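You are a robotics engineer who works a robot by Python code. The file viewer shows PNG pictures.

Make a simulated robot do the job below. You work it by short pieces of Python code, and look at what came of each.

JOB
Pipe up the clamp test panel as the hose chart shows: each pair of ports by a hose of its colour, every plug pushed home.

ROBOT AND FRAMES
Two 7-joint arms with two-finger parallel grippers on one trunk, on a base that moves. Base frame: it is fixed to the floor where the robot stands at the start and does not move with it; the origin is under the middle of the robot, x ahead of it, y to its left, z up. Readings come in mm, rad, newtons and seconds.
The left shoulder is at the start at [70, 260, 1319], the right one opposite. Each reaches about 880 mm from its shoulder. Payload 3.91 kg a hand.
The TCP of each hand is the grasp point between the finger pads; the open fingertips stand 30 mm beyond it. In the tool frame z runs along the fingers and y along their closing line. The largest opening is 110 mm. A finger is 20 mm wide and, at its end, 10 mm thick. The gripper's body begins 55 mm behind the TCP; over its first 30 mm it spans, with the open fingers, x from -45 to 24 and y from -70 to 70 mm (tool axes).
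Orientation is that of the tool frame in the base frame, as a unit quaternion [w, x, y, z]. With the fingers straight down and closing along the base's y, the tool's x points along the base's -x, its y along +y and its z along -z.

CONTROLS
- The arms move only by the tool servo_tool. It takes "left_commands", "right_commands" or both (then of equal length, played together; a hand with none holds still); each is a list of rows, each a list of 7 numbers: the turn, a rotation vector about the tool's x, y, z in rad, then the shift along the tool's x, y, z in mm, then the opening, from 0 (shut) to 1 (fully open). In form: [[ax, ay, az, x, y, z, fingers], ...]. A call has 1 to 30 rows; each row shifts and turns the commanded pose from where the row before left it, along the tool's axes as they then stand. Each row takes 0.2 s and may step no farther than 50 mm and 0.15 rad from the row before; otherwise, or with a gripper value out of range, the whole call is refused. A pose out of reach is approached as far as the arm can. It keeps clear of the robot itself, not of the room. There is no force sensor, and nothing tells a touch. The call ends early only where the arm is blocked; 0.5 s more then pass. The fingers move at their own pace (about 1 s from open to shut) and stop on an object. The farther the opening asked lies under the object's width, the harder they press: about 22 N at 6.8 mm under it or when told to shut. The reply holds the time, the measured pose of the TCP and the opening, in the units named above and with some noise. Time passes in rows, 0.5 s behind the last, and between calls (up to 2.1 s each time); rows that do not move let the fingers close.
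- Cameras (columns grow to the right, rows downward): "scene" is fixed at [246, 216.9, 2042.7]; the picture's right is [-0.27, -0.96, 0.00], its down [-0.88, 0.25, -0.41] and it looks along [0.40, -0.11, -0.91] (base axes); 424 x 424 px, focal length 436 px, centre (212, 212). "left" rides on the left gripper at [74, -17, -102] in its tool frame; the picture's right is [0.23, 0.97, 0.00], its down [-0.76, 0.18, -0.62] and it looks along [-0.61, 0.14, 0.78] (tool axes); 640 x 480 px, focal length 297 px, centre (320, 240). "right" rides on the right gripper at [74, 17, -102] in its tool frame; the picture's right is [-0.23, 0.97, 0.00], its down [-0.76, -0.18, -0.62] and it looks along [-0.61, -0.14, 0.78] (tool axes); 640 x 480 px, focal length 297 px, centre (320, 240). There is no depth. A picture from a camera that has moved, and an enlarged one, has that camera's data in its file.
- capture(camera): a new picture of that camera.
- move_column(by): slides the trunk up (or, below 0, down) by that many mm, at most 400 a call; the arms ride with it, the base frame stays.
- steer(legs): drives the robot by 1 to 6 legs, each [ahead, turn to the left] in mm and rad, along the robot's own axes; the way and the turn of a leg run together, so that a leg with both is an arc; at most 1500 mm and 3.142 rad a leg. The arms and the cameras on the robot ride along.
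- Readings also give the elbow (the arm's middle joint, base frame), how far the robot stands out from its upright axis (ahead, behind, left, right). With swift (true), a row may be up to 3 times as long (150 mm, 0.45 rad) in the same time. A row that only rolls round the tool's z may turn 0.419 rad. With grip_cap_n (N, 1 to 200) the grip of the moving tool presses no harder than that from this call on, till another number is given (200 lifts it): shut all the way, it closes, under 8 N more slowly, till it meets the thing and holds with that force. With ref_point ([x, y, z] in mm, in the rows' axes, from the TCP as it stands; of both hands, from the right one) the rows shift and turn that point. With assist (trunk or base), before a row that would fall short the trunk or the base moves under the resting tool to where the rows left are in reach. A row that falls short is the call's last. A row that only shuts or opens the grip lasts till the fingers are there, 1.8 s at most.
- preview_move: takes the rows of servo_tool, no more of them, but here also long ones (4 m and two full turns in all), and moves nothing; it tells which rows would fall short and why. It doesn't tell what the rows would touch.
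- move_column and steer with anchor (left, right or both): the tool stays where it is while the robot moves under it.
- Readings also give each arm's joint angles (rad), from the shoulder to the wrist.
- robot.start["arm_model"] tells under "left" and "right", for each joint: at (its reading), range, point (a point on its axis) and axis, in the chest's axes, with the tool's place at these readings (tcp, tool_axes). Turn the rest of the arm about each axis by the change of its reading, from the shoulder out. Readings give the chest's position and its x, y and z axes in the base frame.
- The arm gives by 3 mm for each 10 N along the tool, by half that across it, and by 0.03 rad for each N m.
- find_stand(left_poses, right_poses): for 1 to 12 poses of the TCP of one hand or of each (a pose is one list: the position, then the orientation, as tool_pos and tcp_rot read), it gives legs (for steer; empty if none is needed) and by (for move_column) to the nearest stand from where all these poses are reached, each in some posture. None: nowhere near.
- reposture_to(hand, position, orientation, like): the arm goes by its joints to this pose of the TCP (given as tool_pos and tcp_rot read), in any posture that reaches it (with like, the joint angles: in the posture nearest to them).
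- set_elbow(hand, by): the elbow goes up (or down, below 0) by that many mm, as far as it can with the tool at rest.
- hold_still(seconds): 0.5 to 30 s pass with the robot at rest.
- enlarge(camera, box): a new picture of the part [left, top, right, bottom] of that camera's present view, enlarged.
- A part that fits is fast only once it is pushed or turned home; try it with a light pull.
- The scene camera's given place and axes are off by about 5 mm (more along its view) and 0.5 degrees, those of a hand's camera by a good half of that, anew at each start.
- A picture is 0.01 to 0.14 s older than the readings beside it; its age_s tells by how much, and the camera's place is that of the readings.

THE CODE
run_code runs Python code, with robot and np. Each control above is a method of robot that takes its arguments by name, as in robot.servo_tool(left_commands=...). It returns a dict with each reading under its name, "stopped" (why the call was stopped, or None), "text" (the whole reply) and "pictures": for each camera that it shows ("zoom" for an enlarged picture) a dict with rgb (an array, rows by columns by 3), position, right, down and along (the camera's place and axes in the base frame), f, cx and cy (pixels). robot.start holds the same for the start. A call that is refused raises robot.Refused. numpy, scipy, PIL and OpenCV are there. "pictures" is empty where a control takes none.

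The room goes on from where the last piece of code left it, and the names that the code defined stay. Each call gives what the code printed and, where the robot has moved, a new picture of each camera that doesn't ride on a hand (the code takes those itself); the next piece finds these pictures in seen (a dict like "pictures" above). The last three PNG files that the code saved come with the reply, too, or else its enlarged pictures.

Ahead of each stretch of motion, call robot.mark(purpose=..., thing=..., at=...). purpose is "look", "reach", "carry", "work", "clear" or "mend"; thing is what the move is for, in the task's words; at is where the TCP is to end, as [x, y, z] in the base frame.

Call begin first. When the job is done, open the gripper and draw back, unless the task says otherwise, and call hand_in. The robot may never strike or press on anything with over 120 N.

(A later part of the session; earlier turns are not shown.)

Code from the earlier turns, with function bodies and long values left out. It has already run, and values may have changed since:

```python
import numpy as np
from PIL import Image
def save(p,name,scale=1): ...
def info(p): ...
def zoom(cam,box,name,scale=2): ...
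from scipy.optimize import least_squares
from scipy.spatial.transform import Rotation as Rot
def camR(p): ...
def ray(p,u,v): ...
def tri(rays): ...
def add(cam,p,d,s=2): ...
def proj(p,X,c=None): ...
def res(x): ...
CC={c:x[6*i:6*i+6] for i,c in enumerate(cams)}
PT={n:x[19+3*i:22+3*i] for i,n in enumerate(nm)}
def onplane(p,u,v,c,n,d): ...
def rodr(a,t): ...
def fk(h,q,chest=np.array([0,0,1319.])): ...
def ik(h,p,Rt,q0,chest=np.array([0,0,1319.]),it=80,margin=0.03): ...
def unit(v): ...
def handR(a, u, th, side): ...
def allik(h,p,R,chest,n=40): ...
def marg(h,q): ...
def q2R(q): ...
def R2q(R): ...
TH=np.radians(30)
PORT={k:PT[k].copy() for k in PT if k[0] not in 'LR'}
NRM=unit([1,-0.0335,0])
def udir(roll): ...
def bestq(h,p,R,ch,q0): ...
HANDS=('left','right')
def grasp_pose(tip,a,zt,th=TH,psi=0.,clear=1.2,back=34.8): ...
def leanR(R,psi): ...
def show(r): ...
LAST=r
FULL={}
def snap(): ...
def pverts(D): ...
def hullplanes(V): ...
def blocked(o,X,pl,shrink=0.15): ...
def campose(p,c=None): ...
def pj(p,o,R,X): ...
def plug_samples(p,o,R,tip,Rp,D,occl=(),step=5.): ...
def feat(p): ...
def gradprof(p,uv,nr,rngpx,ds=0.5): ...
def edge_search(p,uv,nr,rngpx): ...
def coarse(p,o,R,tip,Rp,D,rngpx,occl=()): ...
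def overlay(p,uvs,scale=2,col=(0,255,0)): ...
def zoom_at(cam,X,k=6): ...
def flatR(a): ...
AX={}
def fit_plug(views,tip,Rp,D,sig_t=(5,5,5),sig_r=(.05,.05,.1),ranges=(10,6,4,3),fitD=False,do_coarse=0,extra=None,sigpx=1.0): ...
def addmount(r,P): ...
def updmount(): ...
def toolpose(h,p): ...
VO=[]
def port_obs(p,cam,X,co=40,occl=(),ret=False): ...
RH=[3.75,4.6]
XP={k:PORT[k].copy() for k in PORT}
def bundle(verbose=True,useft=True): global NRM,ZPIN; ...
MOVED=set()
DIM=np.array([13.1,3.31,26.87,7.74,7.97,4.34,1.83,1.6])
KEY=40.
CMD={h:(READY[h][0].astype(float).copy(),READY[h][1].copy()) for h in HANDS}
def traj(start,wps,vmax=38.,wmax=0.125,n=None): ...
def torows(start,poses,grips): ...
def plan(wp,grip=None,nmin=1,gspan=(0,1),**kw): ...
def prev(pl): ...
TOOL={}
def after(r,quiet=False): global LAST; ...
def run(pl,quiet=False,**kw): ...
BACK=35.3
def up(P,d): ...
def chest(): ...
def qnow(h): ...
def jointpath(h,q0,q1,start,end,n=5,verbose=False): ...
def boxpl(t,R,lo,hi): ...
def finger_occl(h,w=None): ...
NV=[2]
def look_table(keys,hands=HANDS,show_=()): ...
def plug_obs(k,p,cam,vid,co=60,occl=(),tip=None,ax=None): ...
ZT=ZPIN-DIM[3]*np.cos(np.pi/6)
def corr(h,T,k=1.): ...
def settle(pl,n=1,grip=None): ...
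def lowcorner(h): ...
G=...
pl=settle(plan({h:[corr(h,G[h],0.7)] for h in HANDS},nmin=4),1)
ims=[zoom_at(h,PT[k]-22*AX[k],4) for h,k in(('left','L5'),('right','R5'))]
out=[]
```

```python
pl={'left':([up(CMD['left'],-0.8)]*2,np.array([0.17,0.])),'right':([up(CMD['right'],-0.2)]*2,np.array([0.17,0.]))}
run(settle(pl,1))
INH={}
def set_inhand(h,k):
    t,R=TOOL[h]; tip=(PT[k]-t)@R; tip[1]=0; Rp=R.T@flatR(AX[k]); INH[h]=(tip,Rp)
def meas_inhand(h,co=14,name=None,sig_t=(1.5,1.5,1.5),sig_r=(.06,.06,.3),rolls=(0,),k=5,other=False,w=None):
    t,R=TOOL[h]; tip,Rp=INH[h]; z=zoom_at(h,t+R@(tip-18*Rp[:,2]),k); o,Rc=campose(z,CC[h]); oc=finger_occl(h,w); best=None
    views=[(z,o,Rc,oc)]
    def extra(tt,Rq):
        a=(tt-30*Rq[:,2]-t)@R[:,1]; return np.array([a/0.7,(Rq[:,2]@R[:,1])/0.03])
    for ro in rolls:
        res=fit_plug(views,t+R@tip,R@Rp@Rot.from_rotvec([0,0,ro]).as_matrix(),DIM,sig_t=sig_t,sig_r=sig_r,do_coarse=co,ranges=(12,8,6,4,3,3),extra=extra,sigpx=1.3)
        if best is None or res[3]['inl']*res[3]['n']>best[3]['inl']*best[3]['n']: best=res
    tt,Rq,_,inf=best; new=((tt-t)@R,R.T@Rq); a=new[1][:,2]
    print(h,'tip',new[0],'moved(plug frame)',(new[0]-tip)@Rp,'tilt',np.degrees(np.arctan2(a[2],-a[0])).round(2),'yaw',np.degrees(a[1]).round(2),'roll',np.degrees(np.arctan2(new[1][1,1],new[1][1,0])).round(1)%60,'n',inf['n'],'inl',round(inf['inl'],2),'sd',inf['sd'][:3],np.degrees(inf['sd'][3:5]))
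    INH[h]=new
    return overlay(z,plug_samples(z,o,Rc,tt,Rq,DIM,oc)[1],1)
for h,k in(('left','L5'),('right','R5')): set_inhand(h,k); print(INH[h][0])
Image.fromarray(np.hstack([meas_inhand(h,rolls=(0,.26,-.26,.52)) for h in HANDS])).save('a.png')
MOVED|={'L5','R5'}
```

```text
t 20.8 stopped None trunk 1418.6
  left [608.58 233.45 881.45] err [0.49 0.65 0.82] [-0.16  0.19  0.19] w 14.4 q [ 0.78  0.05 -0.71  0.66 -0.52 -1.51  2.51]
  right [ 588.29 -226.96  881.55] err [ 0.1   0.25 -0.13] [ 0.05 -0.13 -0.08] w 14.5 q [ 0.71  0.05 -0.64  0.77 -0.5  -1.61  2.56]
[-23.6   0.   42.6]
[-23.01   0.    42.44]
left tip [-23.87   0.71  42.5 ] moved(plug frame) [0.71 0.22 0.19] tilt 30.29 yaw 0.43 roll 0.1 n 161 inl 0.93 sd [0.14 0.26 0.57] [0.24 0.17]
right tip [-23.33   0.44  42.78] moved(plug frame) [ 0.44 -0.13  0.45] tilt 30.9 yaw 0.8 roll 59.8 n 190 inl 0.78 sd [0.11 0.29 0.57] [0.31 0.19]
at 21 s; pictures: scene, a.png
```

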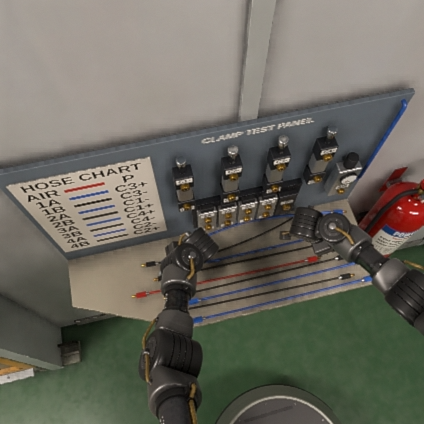

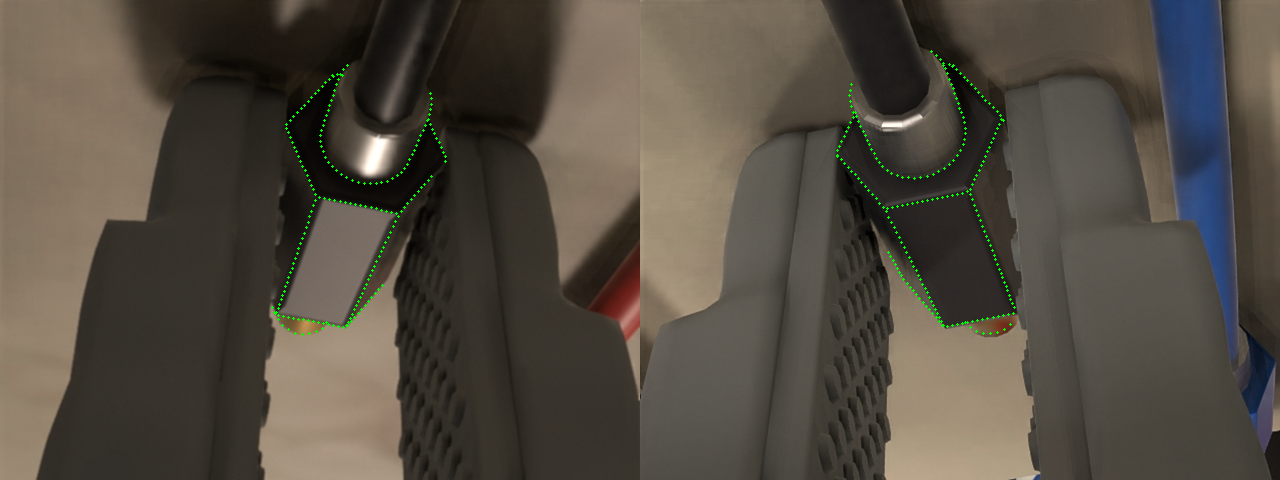

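```python
def handpose(h,tip,a,u,inh=None):
    tl,Rp=INH[h] if inh is None else inh; al=Rp[:,2]; ul=unit(np.cross([0,1,0],al)); 
    if ul[2]>0: ul=-ul
    a=unit(a);u=unit(np.asarray(u,float)-np.dot(u,a)*a)
    R=np.array([a,u,np.cross(a,u)]).T@np.array([al,ul,np.cross(al,ul)]); return np.asarray(tip,float)-R@tl,R
def plugpose(h,P=None):
    t,R=TOOL[h] if P is None else P; return t+R@INH[h][0],R@INH[h][1][:,2]
def au(h,alpha,roll,pitch=0,lean=0):
    """alpha: yaw from outward (0) to +x (90); roll: + = hand to the left; """
    sg=1 if h=='left' else -1; al=np.radians(alpha); a=np.array([np.sin(al),sg*np.cos(al),0]); w=np.cross([0,0,1],a)
    r=np.radians(roll); u=np.cos(r)*np.array([0,0,1.])+np.sin(r)*w
    p=np.radians(pitch); a2=np.cos(p)*a+np.sin(p)*np.array([0,0,1.]); Rr=Rot.from_rotvec(-p*w).as_matrix(); return a2,Rr@u
def check(h,W,q0=None,start=None):
    q=qnow(h) if q0 is None else q0
    for P in W:
        q,e,mg,J=bestq(h,P[0],P[1],chest(),q); print('   ',h,P[0].round(),q,'e',round(e,1),'mg',round(mg,2),'wrist',J[5].round(),'elbow',J[3].round())
    return q
def pre(h,k,roll,d=22): return handpose(h,PORT[k]-d*NRM,NRM,udir(roll))
tL,aL=plugpose('left');tR,aR=plugpose('right')
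wp={'left':[up(CMD['left'],25),handpose('left',(625,245,945),*au('left',25,18)),handpose('left',(630,165,1040),*au('left',58,42)),handpose('left',(628,70,1098),*au('left',85,58)),pre('left','C2+',60)],
    'right':[up(CMD['right'],25),handpose('right',(605,-245,925),*au('right',27,-25)),handpose('right',(615,-170,955),*au('right',60,-56)),handpose('right',(625,-90,960),*au('right',86,-80)),pre('right','4B',-85)]}
wp['left'][0][0][1]-=2;wp['right'][0][0][1]+=2
for h in HANDS: check(h,wp[h])
def chords(pl):
    F={h:np.array([(lambda t:t[0]-48*t[1])(plugpose(h,P)) for P in pl[h][0]]) for h in HANDS}; A={h:np.array([plugpose(h,P)[1] for P in pl[h][0]]) for h in HANDS}
    d=F['left']-F['right'];c=np.linalg.norm(d,axis=1);d/=c[:,None]
    print('chord',c.round());print('angL',np.degrees(np.arccos((A['left']*d).sum(1))).round());print('angR',np.degrees(np.arccos(-(A['right']*d).sum(1))).round())
pl=plan(wp); chords(pl); prev(pl)
```

```text
left [608. 231. 906.] [ 0.73  0.07 -0.64  0.83 -0.46 -1.64  2.41] e 0.0 mg 0.37 wrist [ 603.  136. 1070.] elbow [ 341.  268. 1153.]
    left [601. 210. 969.] [ 0.55  0.3  -0.9   1.51  0.21 -1.58  1.8 ] e 0.0 mg 0.43 wrist [ 514.  145. 1124.] elbow [ 280.  349. 1115.]
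    left [ 586.  156. 1059.] [ 0.43  0.44 -0.59  1.9  -0.58 -1.08  2.13] e 0.0 mg 0.61 wrist [ 446.  199. 1180.] elbow [ 238.  406. 1111.]
    left [ 584.   87. 1111.] [ 0.54  0.46 -0.56  1.82 -0.81 -0.49  2.18] e 0.0 mg 0.65 wrist [ 477.  218. 1198.] elbow [ 270.  414. 1135.]
    left [ 611.   62. 1125.] [ 0.77  0.53 -0.87  1.68 -0.67 -0.26  2.27] e 0.0 mg 0.74 wrist [ 520.  207. 1207.] elbow [ 321.  430. 1190.]
    right [ 588. -225.  907.] [ 0.67  0.06 -0.6   0.91 -0.39 -1.73  2.42] e 0.0 mg 0.28 wrist [ 593. -130. 1071.] elbow [ 326. -266. 1139.]
    right [ 577. -212.  947.] [ 0.51  0.39 -1.05  1.59  0.36 -1.46  1.86] e 0.0 mg 0.55 wrist [ 472. -156. 1096.] elbow [ 261. -379. 1113.]
    right [ 568. -167.  969.] [ 0.34  0.59 -0.94  1.72  0.07 -0.57  1.98] e 0.0 mg 0.79 wrist [ 417. -234. 1061.] elbow [ 198. -448. 1115.]
    right [ 581. -111.  964.] [ 0.43  0.49 -0.87  1.3  -0.24  0.31  2.04] e 0.0 mg 0.89 wrist [ 473. -264.  994.] elbow [ 231. -417. 1113.]
    right [607. -88. 962.] [ 0.52  0.4  -0.94  1.09 -0.21  0.48  2.08] e 0.0 mg 0.8 wrist [ 505. -247.  977.] elbow [ 265. -384. 1117.]
chord [445. 436. 430. 423. 417. 410. 401. 391. 378. 362. 345. 327. 309. 292. 276. 259. 242. 225. 206. 191. 185.]
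angL [ 0.  2.  7. 11. 16. 21. 25. 30. 35. 40. 45. 50. 55. 60. 64. 70. 75. 80. 86. 88. 90.]
angR [ 1.  5. 10. 15. 20. 26. 31. 36. 40. 45. 50. 55. 60. 66. 71. 76. 81. 85. 88. 90. 90.]
preview n=21: every row is in reach
at 21 s; pictures: scene
```

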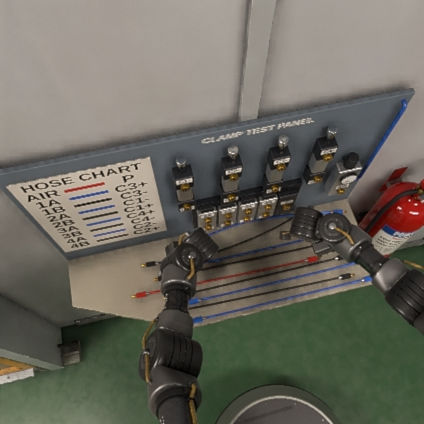

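```python
wp['left'][0]=up(CMD['left'],32);wp['right'][0]=up(CMD['right'],32);wp['left'][0][0][1]-=1;wp['right'][0][0][1]+=1
wp['left'][1]=handpose('left',(628,256,950),*au('left',25,16)); wp['right'][1]=handpose('right',(607,-254,938),*au('right',26,-22))
wp['left'][2]=handpose('left',(632,176,1040),*au('left',58,42)); wp['right'][2]=handpose('right',(617,-180,960),*au('right',60,-56))
pl=settle(plan(wp),1); chords(pl); pv=prev(pl)
def scene(box,name,scale=2):
    FULL['scene']=robot.capture(camera='scene')['pictures']['scene']; return zoom('scene',box,name,scale)
if 'every row' in pv['text']:
    robot.mark(purpose='carry',thing='black hose to ports 4B and C2+',at=wp['right'][-1][0].tolist())
    run(pl)
    Image.fromarray(np.hstack([meas_inhand(h,rolls=(0,.26,-.26,.52),sig_r=(.15,.15,.3),co=30) for h in HANDS])).save('a.png')
    Image.fromarray(np.hstack([FULL[h]['rgb'] for h in HANDS]).astype(np.uint8)).save('b.png'); scene([130,130,370,370],'c.png')
```

```text
chord [447. 443. 440. 436. 432. 427. 420. 412. 399. 384. 367. 348. 330. 311. 292. 271. 250. 228. 206. 191. 185. 185.]
angL [ 0.  2.  6. 11. 16. 21. 25. 30. 35. 40. 44. 49. 54. 59. 64. 69. 75. 80. 86. 88. 90. 90.]
angR [ 1.  4. 10. 15. 20. 26. 31. 36. 41. 45. 50. 55. 60. 65. 70. 75. 80. 85. 88. 90. 90. 90.]
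preview n=22: every row is in reach
t 25.7 stopped None trunk 1418.3
  left [ 612.05   61.67 1125.72] err [ 0.67 -0.59  0.46] [-0.16  0.08 -0.15] w 14.4 q [ 0.8   0.55 -0.93  1.69 -0.63 -0.25  2.29]
  right [605.93 -86.01 961.7 ] err [-1.26  1.65 -0.09] [-0.16  0.04  0.08] w 14.4 q [ 0.76  0.45 -1.65  1.07  0.46  0.43  2.61]
left tip [-24.3    0.87  42.5 ] moved(plug frame) [0.16 0.22 0.37] tilt 29.8 yaw 0.42 roll 59.8 n 173 inl 0.86 sd [0.12 0.27 0.61] [0.29 0.18]
right tip [-23.04   0.2   42.51] moved(plug frame) [-0.24  0.08 -0.39] tilt 30.7 yaw -0.09 roll 0.2 n 172 inl 0.83 sd [0.15 0.25 0.55] [0.35 0.19]
at 26 s; pictures: scene, a.png, b.png, c.png
```

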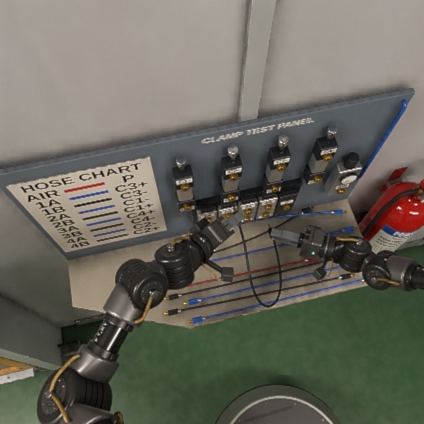

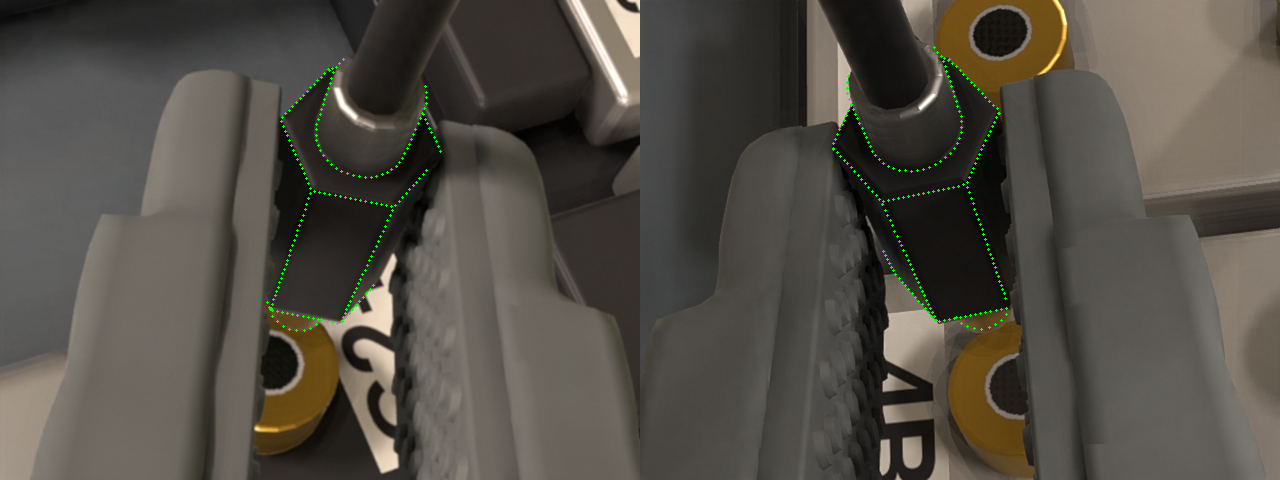

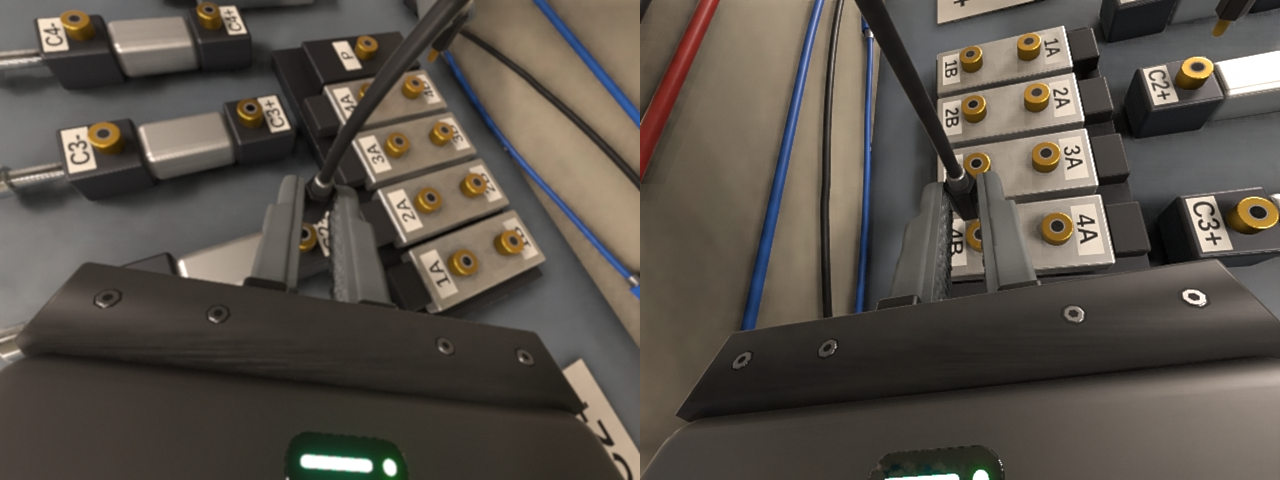

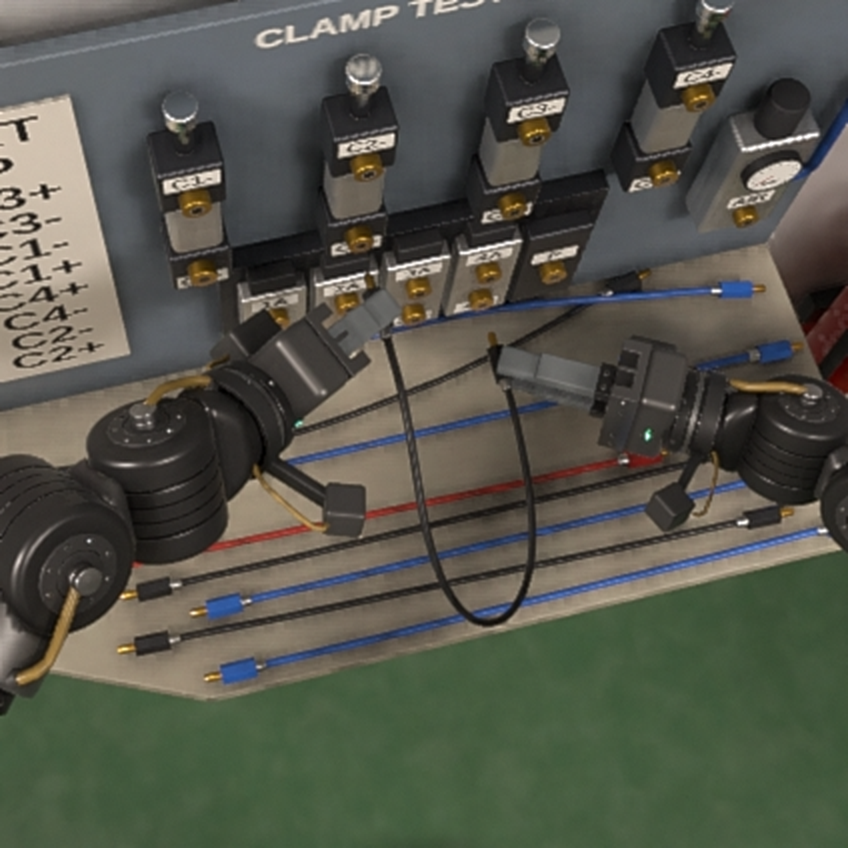

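```python
USED=set()
def look_ports(hands=HANDS,keys=None,co=14,verbose=True):
    for h in hands:
        oc=finger_occl(h); vid=h+str(NV[0]); o,R=campose(FULL[h],CC[h]); txt=[]
        for k in keys or PORT:
            if k in USED: continue
            X=PORT[k]; d=np.linalg.norm(X-o)
            if d>330 or (X-o)@NRM/d<0.45 or any(blocked(o,X[None],pl_)[0] for pl_ in oc): continue
            u=pj(FULL[h],o,R,X)
            if not(12<u[0]<628 and 12<u[1]<468): continue
            z=zoom_at(h,X,6)
            if z is None: continue
            o_=port_obs(z,h,X,co,oc); ok=o_['sc']>85 and o_['med']<0.35 and abs(o_['r']-RH).max()<0.5
            if ok: VO.append((k,h,z,*o_['uv'],0.6,vid))
            txt.append('%s%s %s'%(k,'' if ok else '(x)',o_['shift'].round(1).tolist()))
        if verbose: print(h,'; '.join(txt))
    NV[0]+=1
look_ports(co=24); bundle(True); print(updmount()[:2])
```

```text
left 1A [-15.9, -18.0]; 1B [-18.4, -16.0]; 2A [-13.0, -13.4]; 2B [-15.2, -12.0]; 3A [-10.8, -9.9]; 3B [-12.9, -9.1]; 4A(x) [-10.1, -10.0]; 4B [-11.0, -6.9]; C3+ [-3.4, -10.2]; C2+(x) [-5.0, -17.9]; C3- [3.8, -13.2]; C4- [0.9, -8.6]
right 1A [-0.1, -4.5]; 1B [0.3, -4.9]; 2A [0.0, -5.4]; 2B [0.4, -5.8]; 3A [-0.0, -6.6]; 3B [0.7, -6.7]; 4A [0.0, -8.2]; C3+ [-5.2, -6.8]; C2+ [-3.5, -3.8]
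cost 76.1 n 555 zpin 856.87 0.22 plane 673.74 0.21 0.029
scene [ 6.52 -3.06 -0.18] [ 0.1  -0.04 -0.78] sd [0.8  0.91 0.64] [0.05 0.05 0.05]
left [ 1.66 -2.   -0.88] [ 0.18  0.18 -0.13] sd [0.26 0.25 0.22] [0.04 0.04 0.03]
right [-1.77 -0.39  3.96] [ 0.24 -0.11 -0.02] sd [0.26 0.26 0.24] [0.04 0.04 0.03]
left0 rms 0.26 [-0.02  0.05  0.29] [-0.01 -0.   -0.01]
left1 rms 0.47 [-0.25 -0.13 -0.18] [ 0.02 -0.04 -0.01]
left2 rms 1.78 [ 0.17 -0.64  0.26] [0.04 0.01 0.01]
left3 rms 0.15 [ 0.3   0.74 -0.53] [-0.05  0.05  0.01]
right0 rms 0.26 [-0.5  -0.09 -0.06] [ 0.02 -0.04 -0.01]
right1 rms 0.29 [ 0.09 -0.32 -0.08] [0.03 0.   0.04]
right2 rms 0.57 [-0.01  0.37  0.11] [-0.03  0.   -0.02]
right3 rms 0.09 [ 0.31  0.35 -0.  ] [-0.03  0.03 -0.  ]
scene0 rms 0.27 [ 0.02 -0.01 -0.  ] [ 0. -0. -0.]
1A [ 676.52   96.49 1007.96] [0.22 0.2  0.25]
1B [676.5   96.47 960.07] [0.22 0.2  0.27]
2A [ 674.95   42.61 1007.94] [0.21 0.19 0.25]
2B [674.93  42.6  960.04] [0.21 0.19 0.26]
3A [ 673.37  -11.29 1007.93] [0.21 0.19 0.25]
3B [673.34 -11.29 960.03] [0.21 0.19 0.26]
4A [ 671.78  -65.19 1007.92] [0.23 0.21 0.25]
4B [671.78 -65.23 960.  ] [0.23 0.21 0.28]
AIR [ 665.98 -268.02 1007.9 ] [0.28 0.25 0.26]
C3+ [ 671.79  -69.19 1112.72] [0.21 0.22 0.25]
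C4+ [ 668.66 -177.12 1112.77] [0.26 0.28 0.28]
P [ 670.25 -119.18  984.03] [0.27 0.27 0.57]
C1+ [ 678.02  146.67 1112.77] [0.28 0.3  0.3 ]
C2+ [ 674.87   38.63 1112.77] [0.23 0.24 0.26]
C1- [ 678.08  146.71 1211.65] [0.3  0.32 0.34]
C2- [ 674.93   38.73 1211.64] [0.27 0.32 0.31]
C3- [ 671.86  -69.25 1211.62] [0.25 0.28 0.28]
C4- [ 668.66 -177.25 1211.68] [0.25 0.31 0.29]
(array([  73.56,   17.22, -102.79]), array([0.75, 0.7 , 0.95]))
at 26 s; pictures: 171_zoom.png, 172_zoom.png, 173_zoom.png
```

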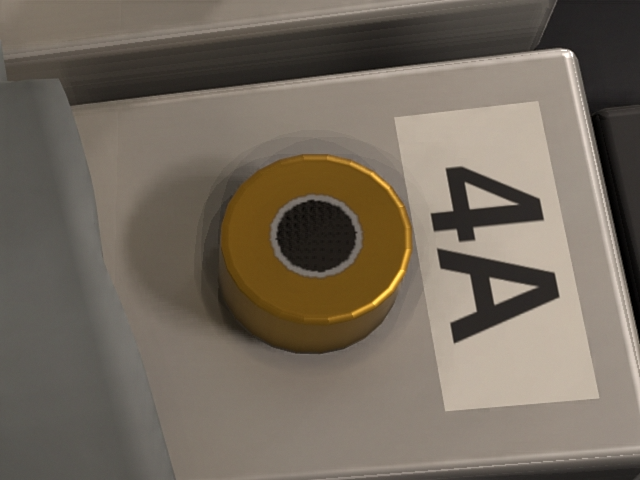

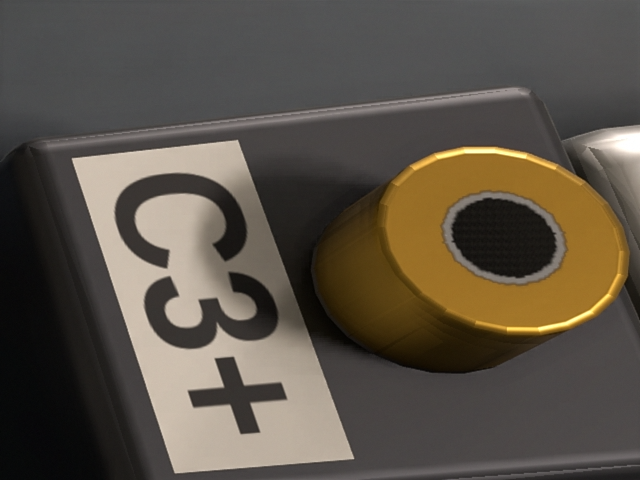

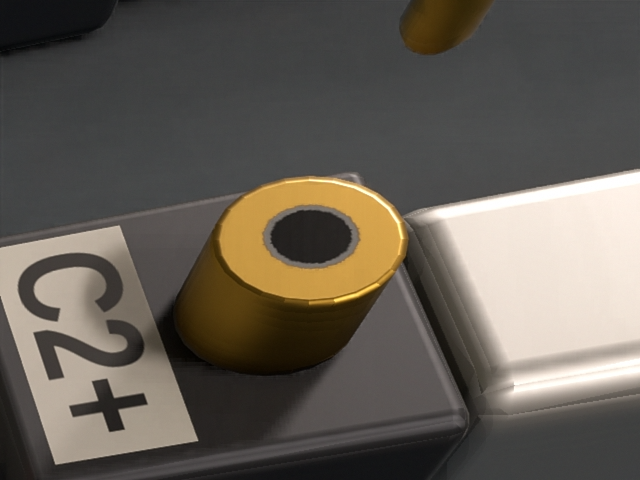

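```python
import inspect
def localize(h,co=16,maxn=7,verbose=True):
    """world-frame correction of this hand's reported pose, from the free ports in view"""
    oc=finger_occl(h); o,R=campose(FULL[h],CC[h]); ob=[]
    t=TOOL[h][0]; cand=sorted([k for k in PORT if k not in USED],key=lambda k:np.linalg.norm(PORT[k]-t))
    for k in cand:
        X=PORT[k]; d=np.linalg.norm(X-o)
        if d>380 or (X-o)@NRM/d<0.4 or any(blocked(o,X[None],pl_)[0] for pl_ in oc): continue
        u=pj(FULL[h],o,R,X)
        if not(12<u[0]<628 and 12<u[1]<468): continue
        z=zoom_at(h,X,6); o_=port_obs(z,h,X,co,oc)
        if o_['sc']>85 and o_['med']<0.35 and abs(o_['r']-RH).max()<0.5: ob.append((k,z,o_['uv']))
        if len(ob)>=maxn: break
    def f(x):
        Rw=Rot.from_rotvec(x[3:]).as_matrix(); r=[x[:3]/0.7,x[3:]/0.0015]
        for k,z,uv in ob:
            e=(pj(z,t+Rw@(o-t)+x[:3],Rw@R,PORT[k])-uv)/1.2; r.append(np.sign(e)*2*np.sqrt(np.log1p((e/2)**2)))
        return np.concatenate(r)
    s=least_squares(f,np.zeros(6),x_scale=[1,1,1,.005,.005,.005]); x=s.x
    if verbose: print(h,'fix',x[:3],np.degrees(x[3:]),[k for k,_,_ in ob],'res',np.abs(s.fun[6:]).max().round(1) if ob else None)
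    FIX[h]=x; return x
FIX={h:np.zeros(6) for h in HANDS}
def truepose(h): x=FIX[h]; return TOOL[h][0]+x[:3],Rot.from_rotvec(x[3:]).as_matrix()@TOOL[h][1]
def portframe(v): e2=np.cross([0,0,1],NRM); return np.array([v@NRM,v@e2,v[2]])
def status(h,k):
    t,a=plugpose(h,truepose(h)); e=portframe(t-PORT[k]); print(h,k,'tip rel port (in,left,up)',e,'axis deg',np.degrees(portframe(a)[1:]),'give',portframe(TOOL[h][0]-CMD[h][0])); return e
def aim(h,k,d):
    """commanded pose that puts the pin tip at depth d on the port's axis"""
    P=truepose(h); t,a=plugpose(h,P); Ra=Rot.from_rotvec(np.cross(a,NRM)).as_matrix(); Rn=Ra@P[1]; pn=PORT[k]+d*NRM-Rn@INH[h][0]
    return CMD[h][0]+(pn-P[0]),Ra@CMD[h][1]
TG={'left':'C2+','right':'4B'}
for h in HANDS: meas_inhand(h); localize(h); status(h,TG[h])
robot.mark(purpose='work',thing='push the black plugs into 4B and C2+',at=aim('right','4B',13)[0].tolist())
run(settle(plan({h:[aim(h,TG[h],-2.5)] for h in HANDS},nmin=4),1))
ims=[]
for h in HANDS: ims.append(meas_inhand(h)); localize(h); status(h,TG[h])
Image.fromarray(np.hstack(ims)).save('a.png')
def cross_view(name,k=6):
    ims=[]
    for h,c in(('left','right'),('right','left')):
        t,a=plugpose(h); z=zoom_at(c,t-5*a,k)
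        if z is None: ims.append(np.zeros((480,640,3),np.uint8)); continue
        o,R=campose(z,CC[c]); x=FIX[c]; Rw=Rot.from_rotvec(x[3:]).as_matrix(); tc=TOOL[c][0]; o=tc+Rw@(o-tc)+x[:3]; R=Rw@R; P=truepose(h)
        ims.append(overlay(z,plug_samples(z,o,R,plugpose(h,P)[0],P[1]@INH[h][1],DIM,finger_occl(h))[1],1))
    Image.fromarray(np.hstack(ims)).save(name)
cross_view('b.png')
```

```text
left tip [-23.95   0.7   41.91] moved(plug frame) [-0.16  0.34 -0.6 ] tilt 30.44 yaw 0.83 roll 58.9 n 174 inl 0.76 sd [0.18 0.27 0.6 ] [0.35 0.24]
left fix [-0.09  1.06  0.15] [0.02 0.02 0.04] ['2A', '1A', 'C3+', '3A', 'C3-', '2B', '1B'] res 0.4
left C2+ tip rel port (in,left,up) [-21.81   1.51   0.69] axis deg [-0.01 -0.51] give [ 0.69 -0.57  0.46]
right tip [-23.33   0.13  41.87] moved(plug frame) [-0.07  0.7  -0.08] tilt 30.78 yaw -0.06 roll 0.2 n 172 inl 0.81 sd [0.14 0.25 0.55] [0.34 0.19]
right fix [-0.08 -0.43  0.57] [-0.01 -0.04 -0.03] ['4A', '3B', '3A', '2B', '2A', 'C3+', '1B'] res 0.2
right 4B tip rel port (in,left,up) [-23.81   0.76  -0.34] axis deg [-0.12 -0.84] give [-1.31  1.61 -0.09]
t 27.8 stopped None trunk 1418.3
  left [ 633.08   60.17 1125.22] err [ 2.56 -0.02  1.03] [ 0.25 -0.03 -0.15] w 14.4 q [ 0.83  0.52 -0.93  1.61 -0.63 -0.22  2.25]
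  right [629.81 -87.46 962.17] err [1.33 1.66 0.64] [0.11 0.27 0.13] w 14.4 q [ 0.77  0.4  -1.61  0.95  0.44  0.51  2.63]
left tip [-24.06   0.45  41.32] moved(plug frame) [-0.24  0.56 -0.21] tilt 29.67 yaw 0.55 roll 59.5 n 173 inl 0.88 sd [0.14 0.26 0.59] [0.29 0.2 ]
left fix [-1.55  0.69 -0.74] [-0.01  0.06  0.02] ['2A', '1A', 'C3+', '3A', 'C3-', '2B', '1B'] res 0.2
left C2+ tip rel port (in,left,up) [-2.29  0.63  0.08] axis deg [0.51 0.69] give [2.56 0.05 1.03]
right tip [-23.76   0.13  41.45] moved(plug frame) [0.   0.58 0.16] tilt 29.89 yaw 0.17 roll 59.7 n 181 inl 0.87 sd [0.13 0.24 0.54] [0.26 0.17]
right fix [-0.25 -0.38  0.09] [ 0.06 -0.02 -0.03] ['4A', '3B', '3A', '2B', '2A', '1B', '1A'] res 0.7
right 4B tip rel port (in,left,up) [ 0.04 -0.4   0.26] axis deg [-0.8   0.05] give [1.28 1.69 0.64]
at 28 s; pictures: scene, a.png, b.png
```

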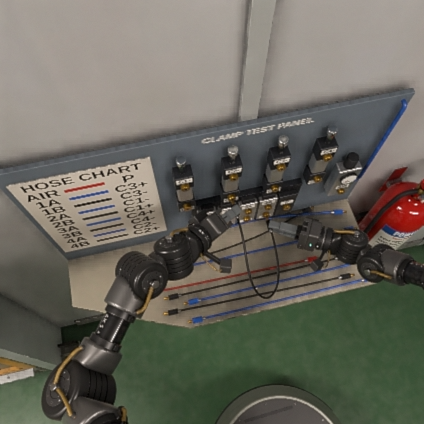

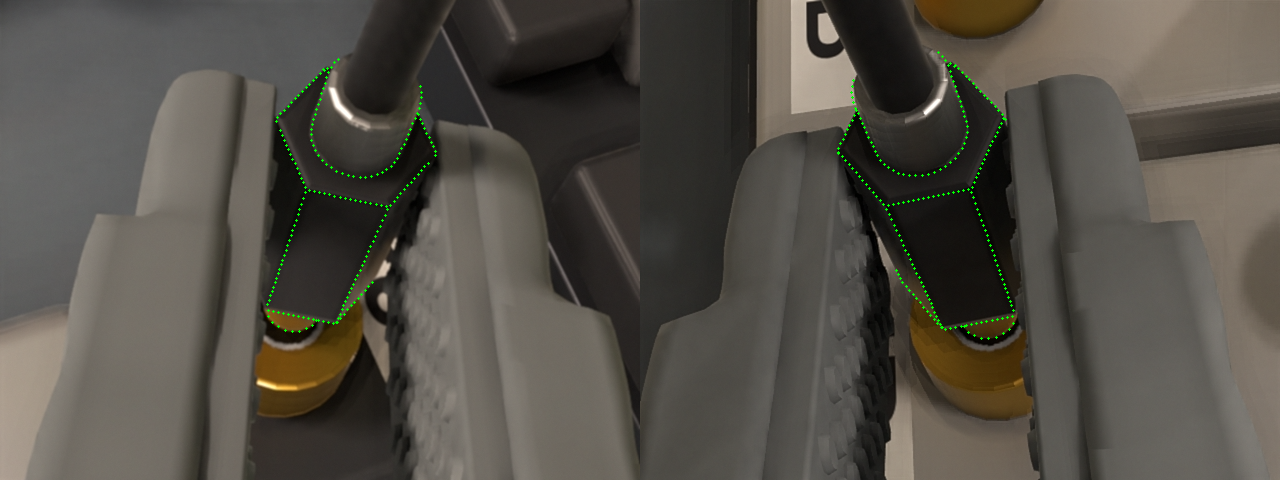

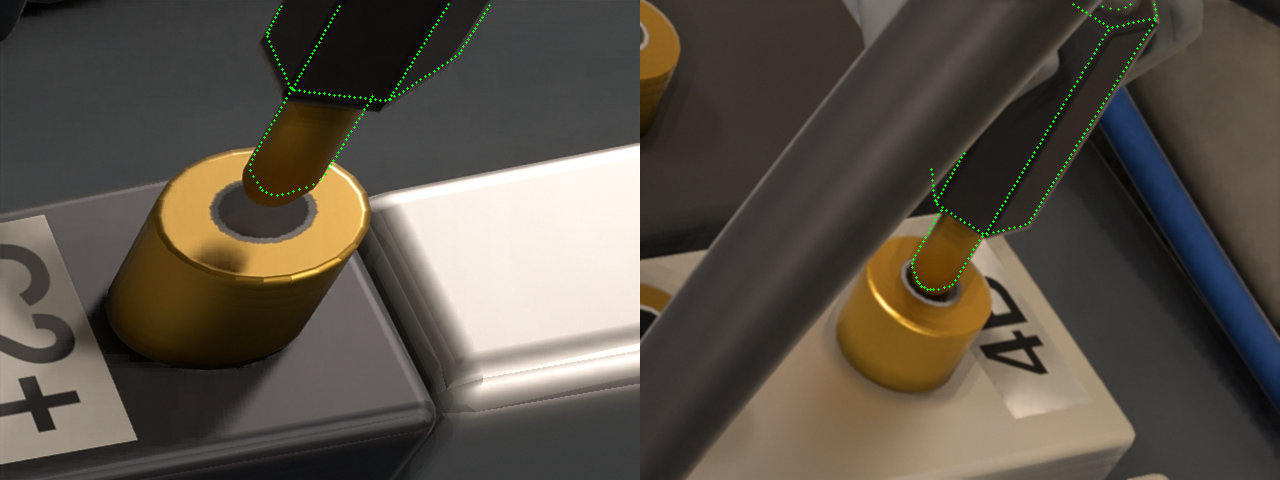

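```python
INH0={}
def meas_inhand(h,co=14,sig_t=(1.0,0.45,1.5),sig_r=(.05,.05,.3),rolls=(0,),k=5,w=None,verbose=True):
    t,R=TOOL[h]; tip,Rp=INH0[h]; z=zoom_at(h,t+R@(tip-18*Rp[:,2]),k); o,Rc=campose(z,CC[h]); oc=finger_occl(h,w); best=None
    def extra(tt,Rq):
        a=(tt-30*Rq[:,2]-t)@R[:,1]; return np.array([a/0.7,(Rq[:,2]@R[:,1])/0.03])
    for ro in rolls:
        res=fit_plug([(z,o,Rc,oc)],t+R@tip,R@Rp@Rot.from_rotvec([0,0,ro]).as_matrix(),DIM,sig_t=sig_t,sig_r=sig_r,do_coarse=co,ranges=(12,8,6,4,3,3),extra=extra,sigpx=1.6)
        if best is None or res[3]['inl']*res[3]['n']>best[3]['inl']*best[3]['n']: best=res
    tt,Rq,_,inf=best; new=((tt-t)@R,R.T@Rq); a=new[1][:,2]
    if verbose: print(h,'in hand: moved(side,u,axial)',(new[0]-tip)@Rp,'tilt',np.degrees(np.arctan2(a[2],-a[0])).round(1),'yaw',np.degrees(a[1]).round(1),'roll',round(np.degrees(np.arctan2(new[1][1,1],new[1][1,0]))%60,1),'n',inf['n'],'inl',round(inf['inl'],2))
    INH[h]=new; INFO[h]=inf
    return overlay(z,plug_samples(z,o,Rc,tt,Rq,DIM,oc)[1],1)
INFO={}
def nomRp(h,th=TH):
    a=np.array([-np.cos(th),0,np.sin(th)]); e1=np.array([0,1.,0]); return np.array([e1,np.cross(a,e1),a]).T
INH0['left']=(np.array([-23.7,0.5,42.55]),nomRp('left')); INH0['right']=(np.array([-23.1,0.2,42.5]),nomRp('right'))
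def shift(h,v): e2=np.cross([0,0,1],NRM); return (CMD[h][0]+v[0]*NRM+v[1]*e2+np.array([0,0,v[2]]),CMD[h][1])
def measure(hands=HANDS,name='a.png'):
    ims=[];E={}
    for h in hands: ims.append(meas_inhand(h)); localize(h,verbose=False); E[h]=status(h,TG[h])
    if name: Image.fromarray(np.hstack(ims)).save(name)
    return E
E=measure(name=None)
run(settle(plan({h:[shift(h,[15.5,-0.6*E[h][1],-0.6*E[h][2]])] for h in HANDS},nmin=7),2))
E=measure(); cross_view('b.png')
```

```text
left in hand: moved(side,u,axial) [0.1  0.73 0.69] tilt 29.5 yaw 0.6 roll 59.8 n 172 inl 0.84
left C2+ tip rel port (in,left,up) [-1.29  0.27 -0.29] axis deg [0.67 0.71] give [2.56 0.05 1.03]
right in hand: moved(side,u,axial) [-0.38  0.38  0.51] tilt 30.7 yaw -0.2 roll 59.8 n 169 inl 0.85
right 4B tip rel port (in,left,up) [ 0.5   0.43 -0.12] axis deg [-0.06 -0.38] give [1.28 1.69 0.64]
t 29.9 stopped None trunk 1418.3
  left [ 640.77   60.1  1125.01] err [-5.24  0.52  0.64] [ 0.44  0.21 -0.49] w 14.4 q [ 0.85  0.49 -0.93  1.54 -0.65 -0.18  2.24]
  right [638.21 -87.48 962.02] err [-5.76  2.35  0.42] [0.22 0.29 0.74] w 14.4 q [ 0.77  0.37 -1.59  0.86  0.42  0.57  2.65]
left in hand: moved(side,u,axial) [0.11 0.8  0.62] tilt 29.5 yaw 0.6 roll 59.8 n 159 inl 0.83
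left C2+ tip rel port (in,left,up) [ 8.59  0.04 -0.27] axis deg [0.34 0.46] give [-5.26  0.36  0.64]
right in hand: moved(side,u,axial) [-0.18  0.78  0.79] tilt 30.0 yaw -0.1 roll 59.9 n 161 inl 0.83
right 4B tip rel port (in,left,up) [ 9.06  0.3  -0.08] axis deg [-0.14 -0.22] give [-5.82  2.18  0.42]
at 30 s; pictures: scene, a.png, b.png
```

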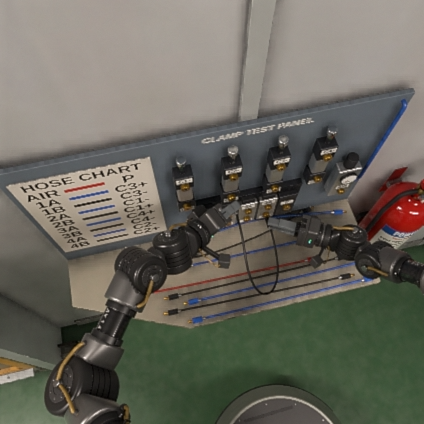

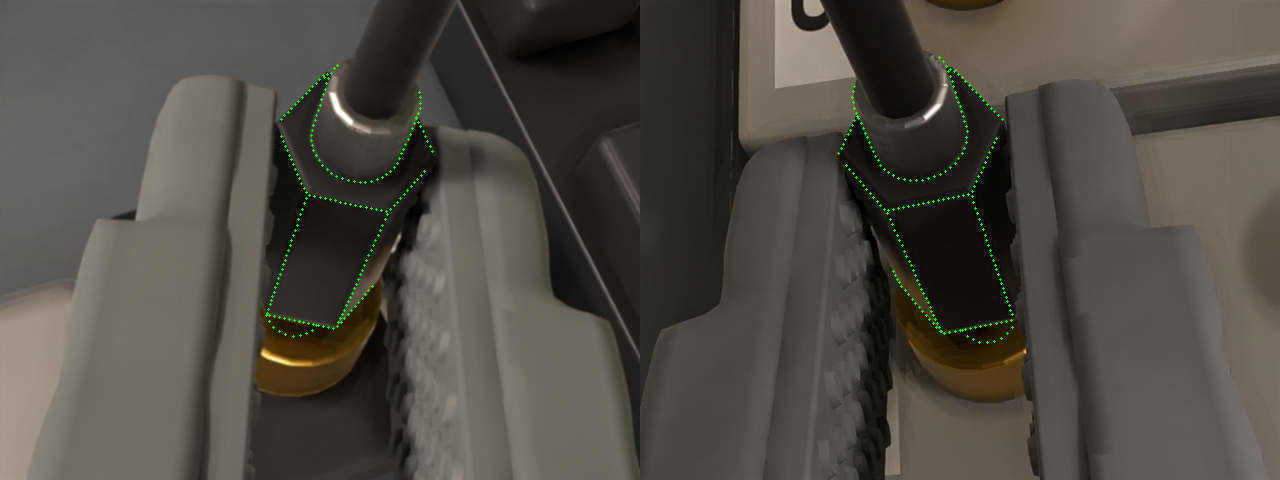

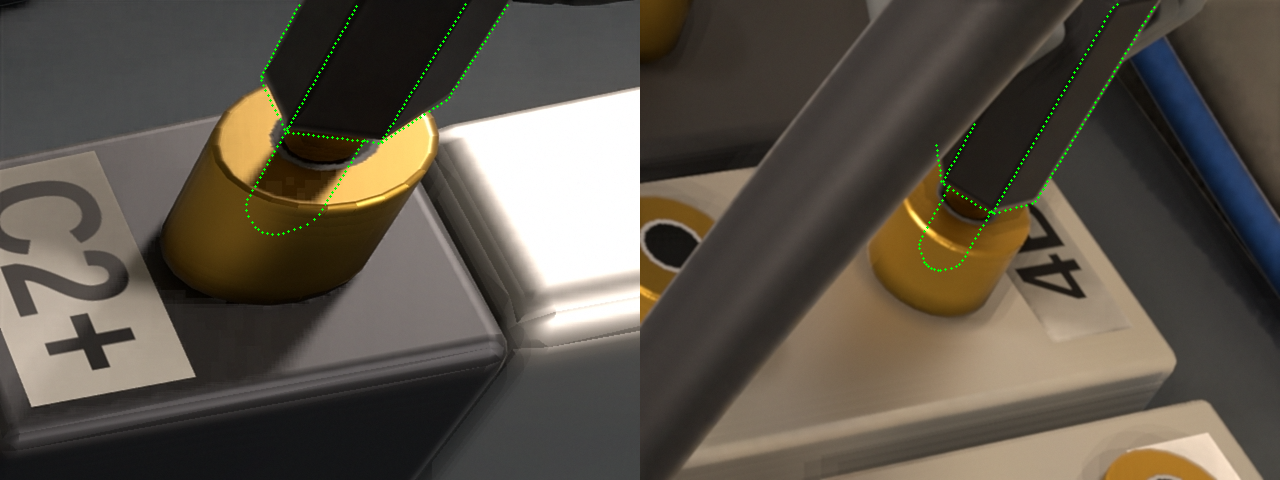

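```python
run(settle(plan({h:[shift(h,[4,0,0])] for h in HANDS},nmin=3),1))
E=measure(); cross_view('b.png')
```

```text
t 31.0 stopped None trunk 1418.3
  left [ 644.38   60.33 1125.63] err [-5.64  0.86  1.26] [ 0.35  0.38 -0.6 ] w 14.4 q [ 0.86  0.49 -0.93  1.52 -0.65 -0.17  2.24]
  right [642.51 -87.61 961.64] err [-5.46  2.33  0.04] [0.14 0.4  0.69] w 14.4 q [ 0.78  0.36 -1.58  0.84  0.41  0.58  2.65]
left in hand: moved(side,u,axial) [0.1  0.77 0.65] tilt 29.5 yaw 0.6 roll 59.9 n 160 inl 0.85
left C2+ tip rel port (in,left,up) [11.74  0.   -0.24] axis deg [0.16 0.38] give [-5.66  0.7   1.26]
right in hand: moved(side,u,axial) [-0.19  0.75  0.84] tilt 30.0 yaw -0.1 roll 59.8 n 162 inl 0.85
right 4B tip rel port (in,left,up) [13.32  0.37 -0.05] axis deg [-0.2  -0.31] give [-5.52  2.17  0.04]
at 31 s; pictures: scene, a.png, b.png
```

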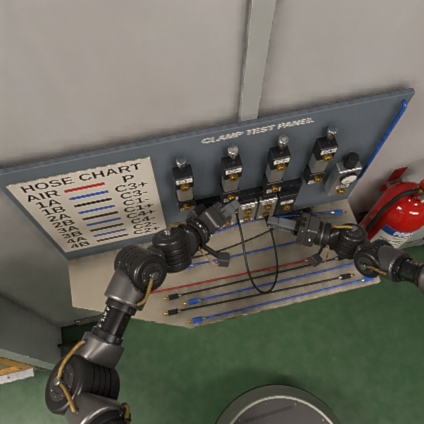

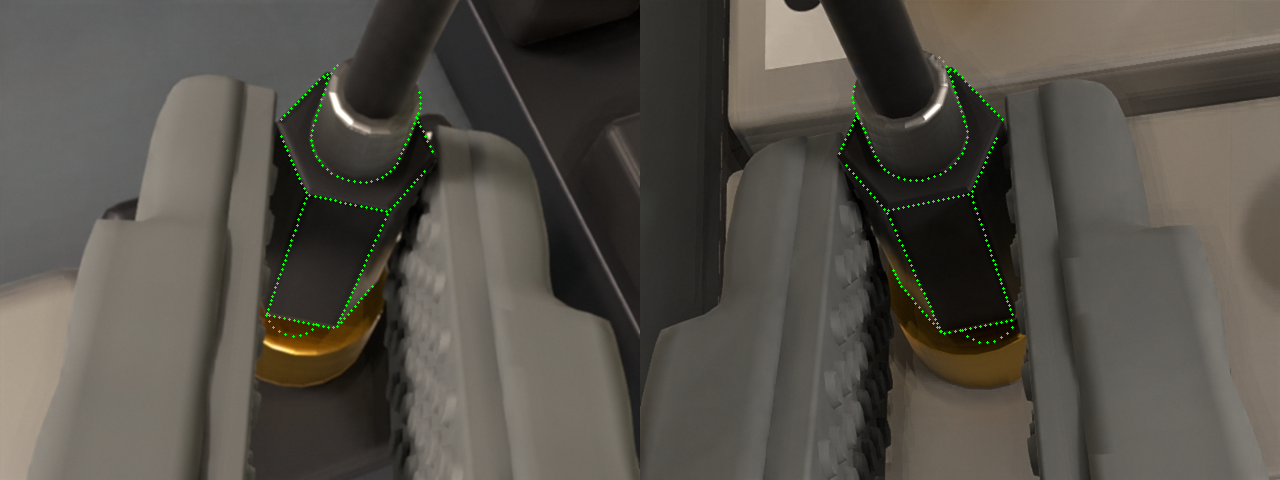

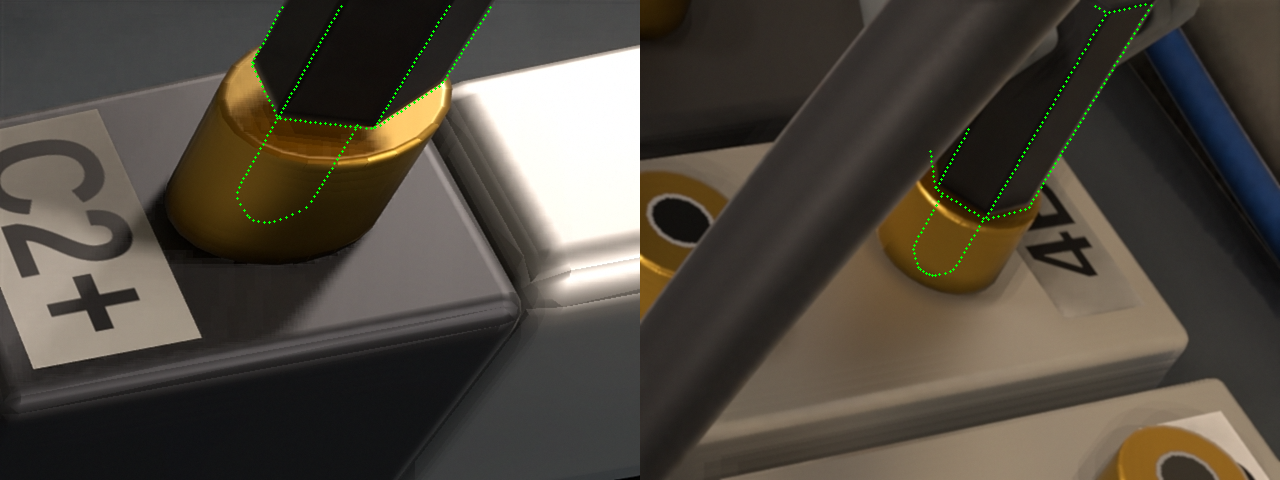

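```python
run(settle(plan({'left':[shift('left',[3.8,0,0])],'right':[shift('right',[2.2,0,0])]},nmin=2),1))
E=measure(name=None); cross_view('b.png')
```

```text
t 31.6 stopped None trunk 1418.7
  left [ 645.58   60.1  1126.67] err [-8.23  0.73  2.3 ] [ 0.46  0.33 -0.51] w 14.4 q [ 0.87  0.48 -0.93  1.51 -0.66 -0.17  2.23]
  right [642.65 -88.01 961.04] err [-7.52  1.99 -0.56] [0.08 0.32 0.8 ] w 14.4 q [ 0.78  0.35 -1.58  0.83  0.41  0.59  2.65]
left in hand: moved(side,u,axial) [0.07 0.74 0.55] tilt 29.7 yaw 0.5 roll 59.9 n 158 inl 0.88
left C2+ tip rel port (in,left,up) [13.67 -0.05 -0.15] axis deg [0.16 0.37] give [-8.24  0.5   2.3 ]
right in hand: moved(side,u,axial) [-0.16  0.79  0.72] tilt 30.0 yaw -0.0 roll 60.0 n 164 inl 0.85
right 4B tip rel port (in,left,up) [13.64  0.27  0.01] axis deg [-0.03 -0.22] give [-7.57  1.78 -0.56]
at 32 s; pictures: scene, b.png
```

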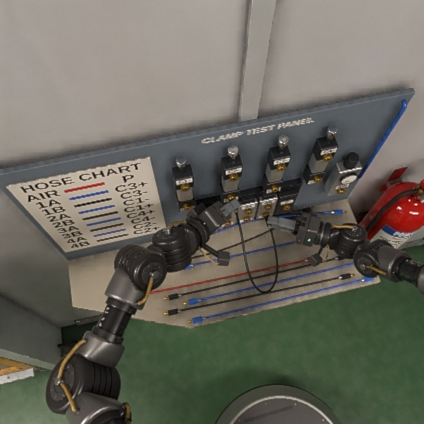

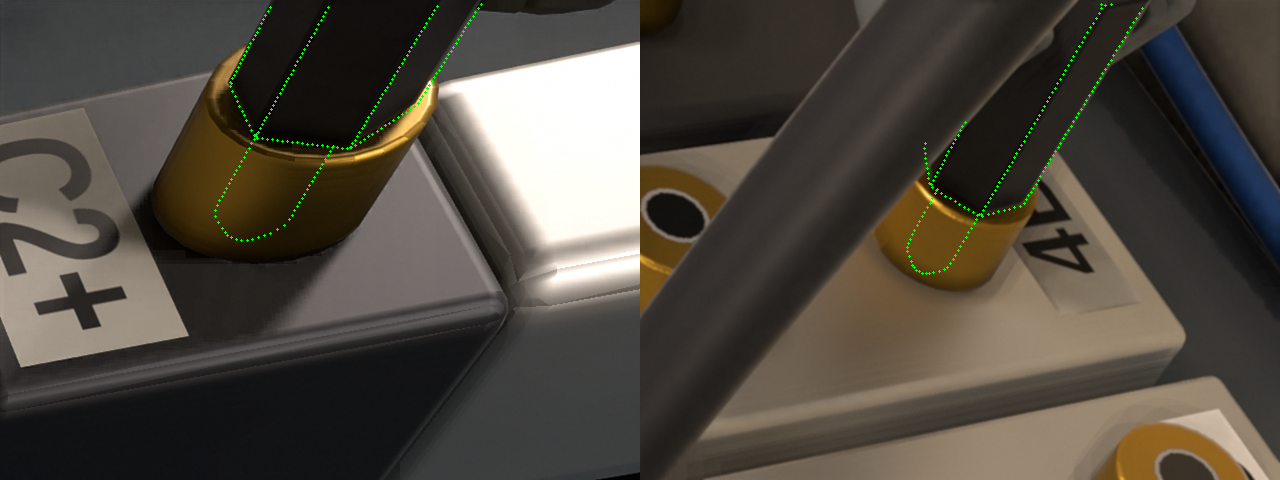

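```python
robot.mark(purpose='work',thing='light pull on the plugs in 4B and C2+',at=TOOL['right'][0].tolist())
run(settle(plan({'left':[shift('left',[-8.2-2.2,0.3,1.0])],'right':[shift('right',[-7.5-2.2,1.0,0])]},nmin=3),1))
E=measure(name=None); cross_view('b.png')
```

```text
t 32.5 stopped None trunk 1418.6
  left [ 645.76   59.3  1124.92] err [ 2.34 -0.66 -0.45] [0.29 0.06 0.06] w 14.4 q [ 0.86  0.5  -0.94  1.55 -0.63 -0.19  2.25]
  right [642.03 -87.31 960.52] err [ 1.53  1.41 -1.07] [0.35 0.09 0.07] w 14.4 q [ 0.77  0.37 -1.58  0.87  0.42  0.56  2.63]
left in hand: moved(side,u,axial) [0.07 0.76 0.52] tilt 29.7 yaw 0.6 roll 59.8 n 157 inl 0.87
left C2+ tip rel port (in,left,up) [13.61  0.11 -0.24] axis deg [0.74 0.58] give [ 2.35 -0.59 -0.45]
right in hand: moved(side,u,axial) [-0.15  0.77  0.79] tilt 30.0 yaw -0.0 roll 60.0 n 165 inl 0.85
right 4B tip rel port (in,left,up) [13.18 -0.01 -0.1 ] axis deg [-0.74  0.02] give [ 1.49  1.46 -1.07]
at 33 s; pictures: scene, b.png
```

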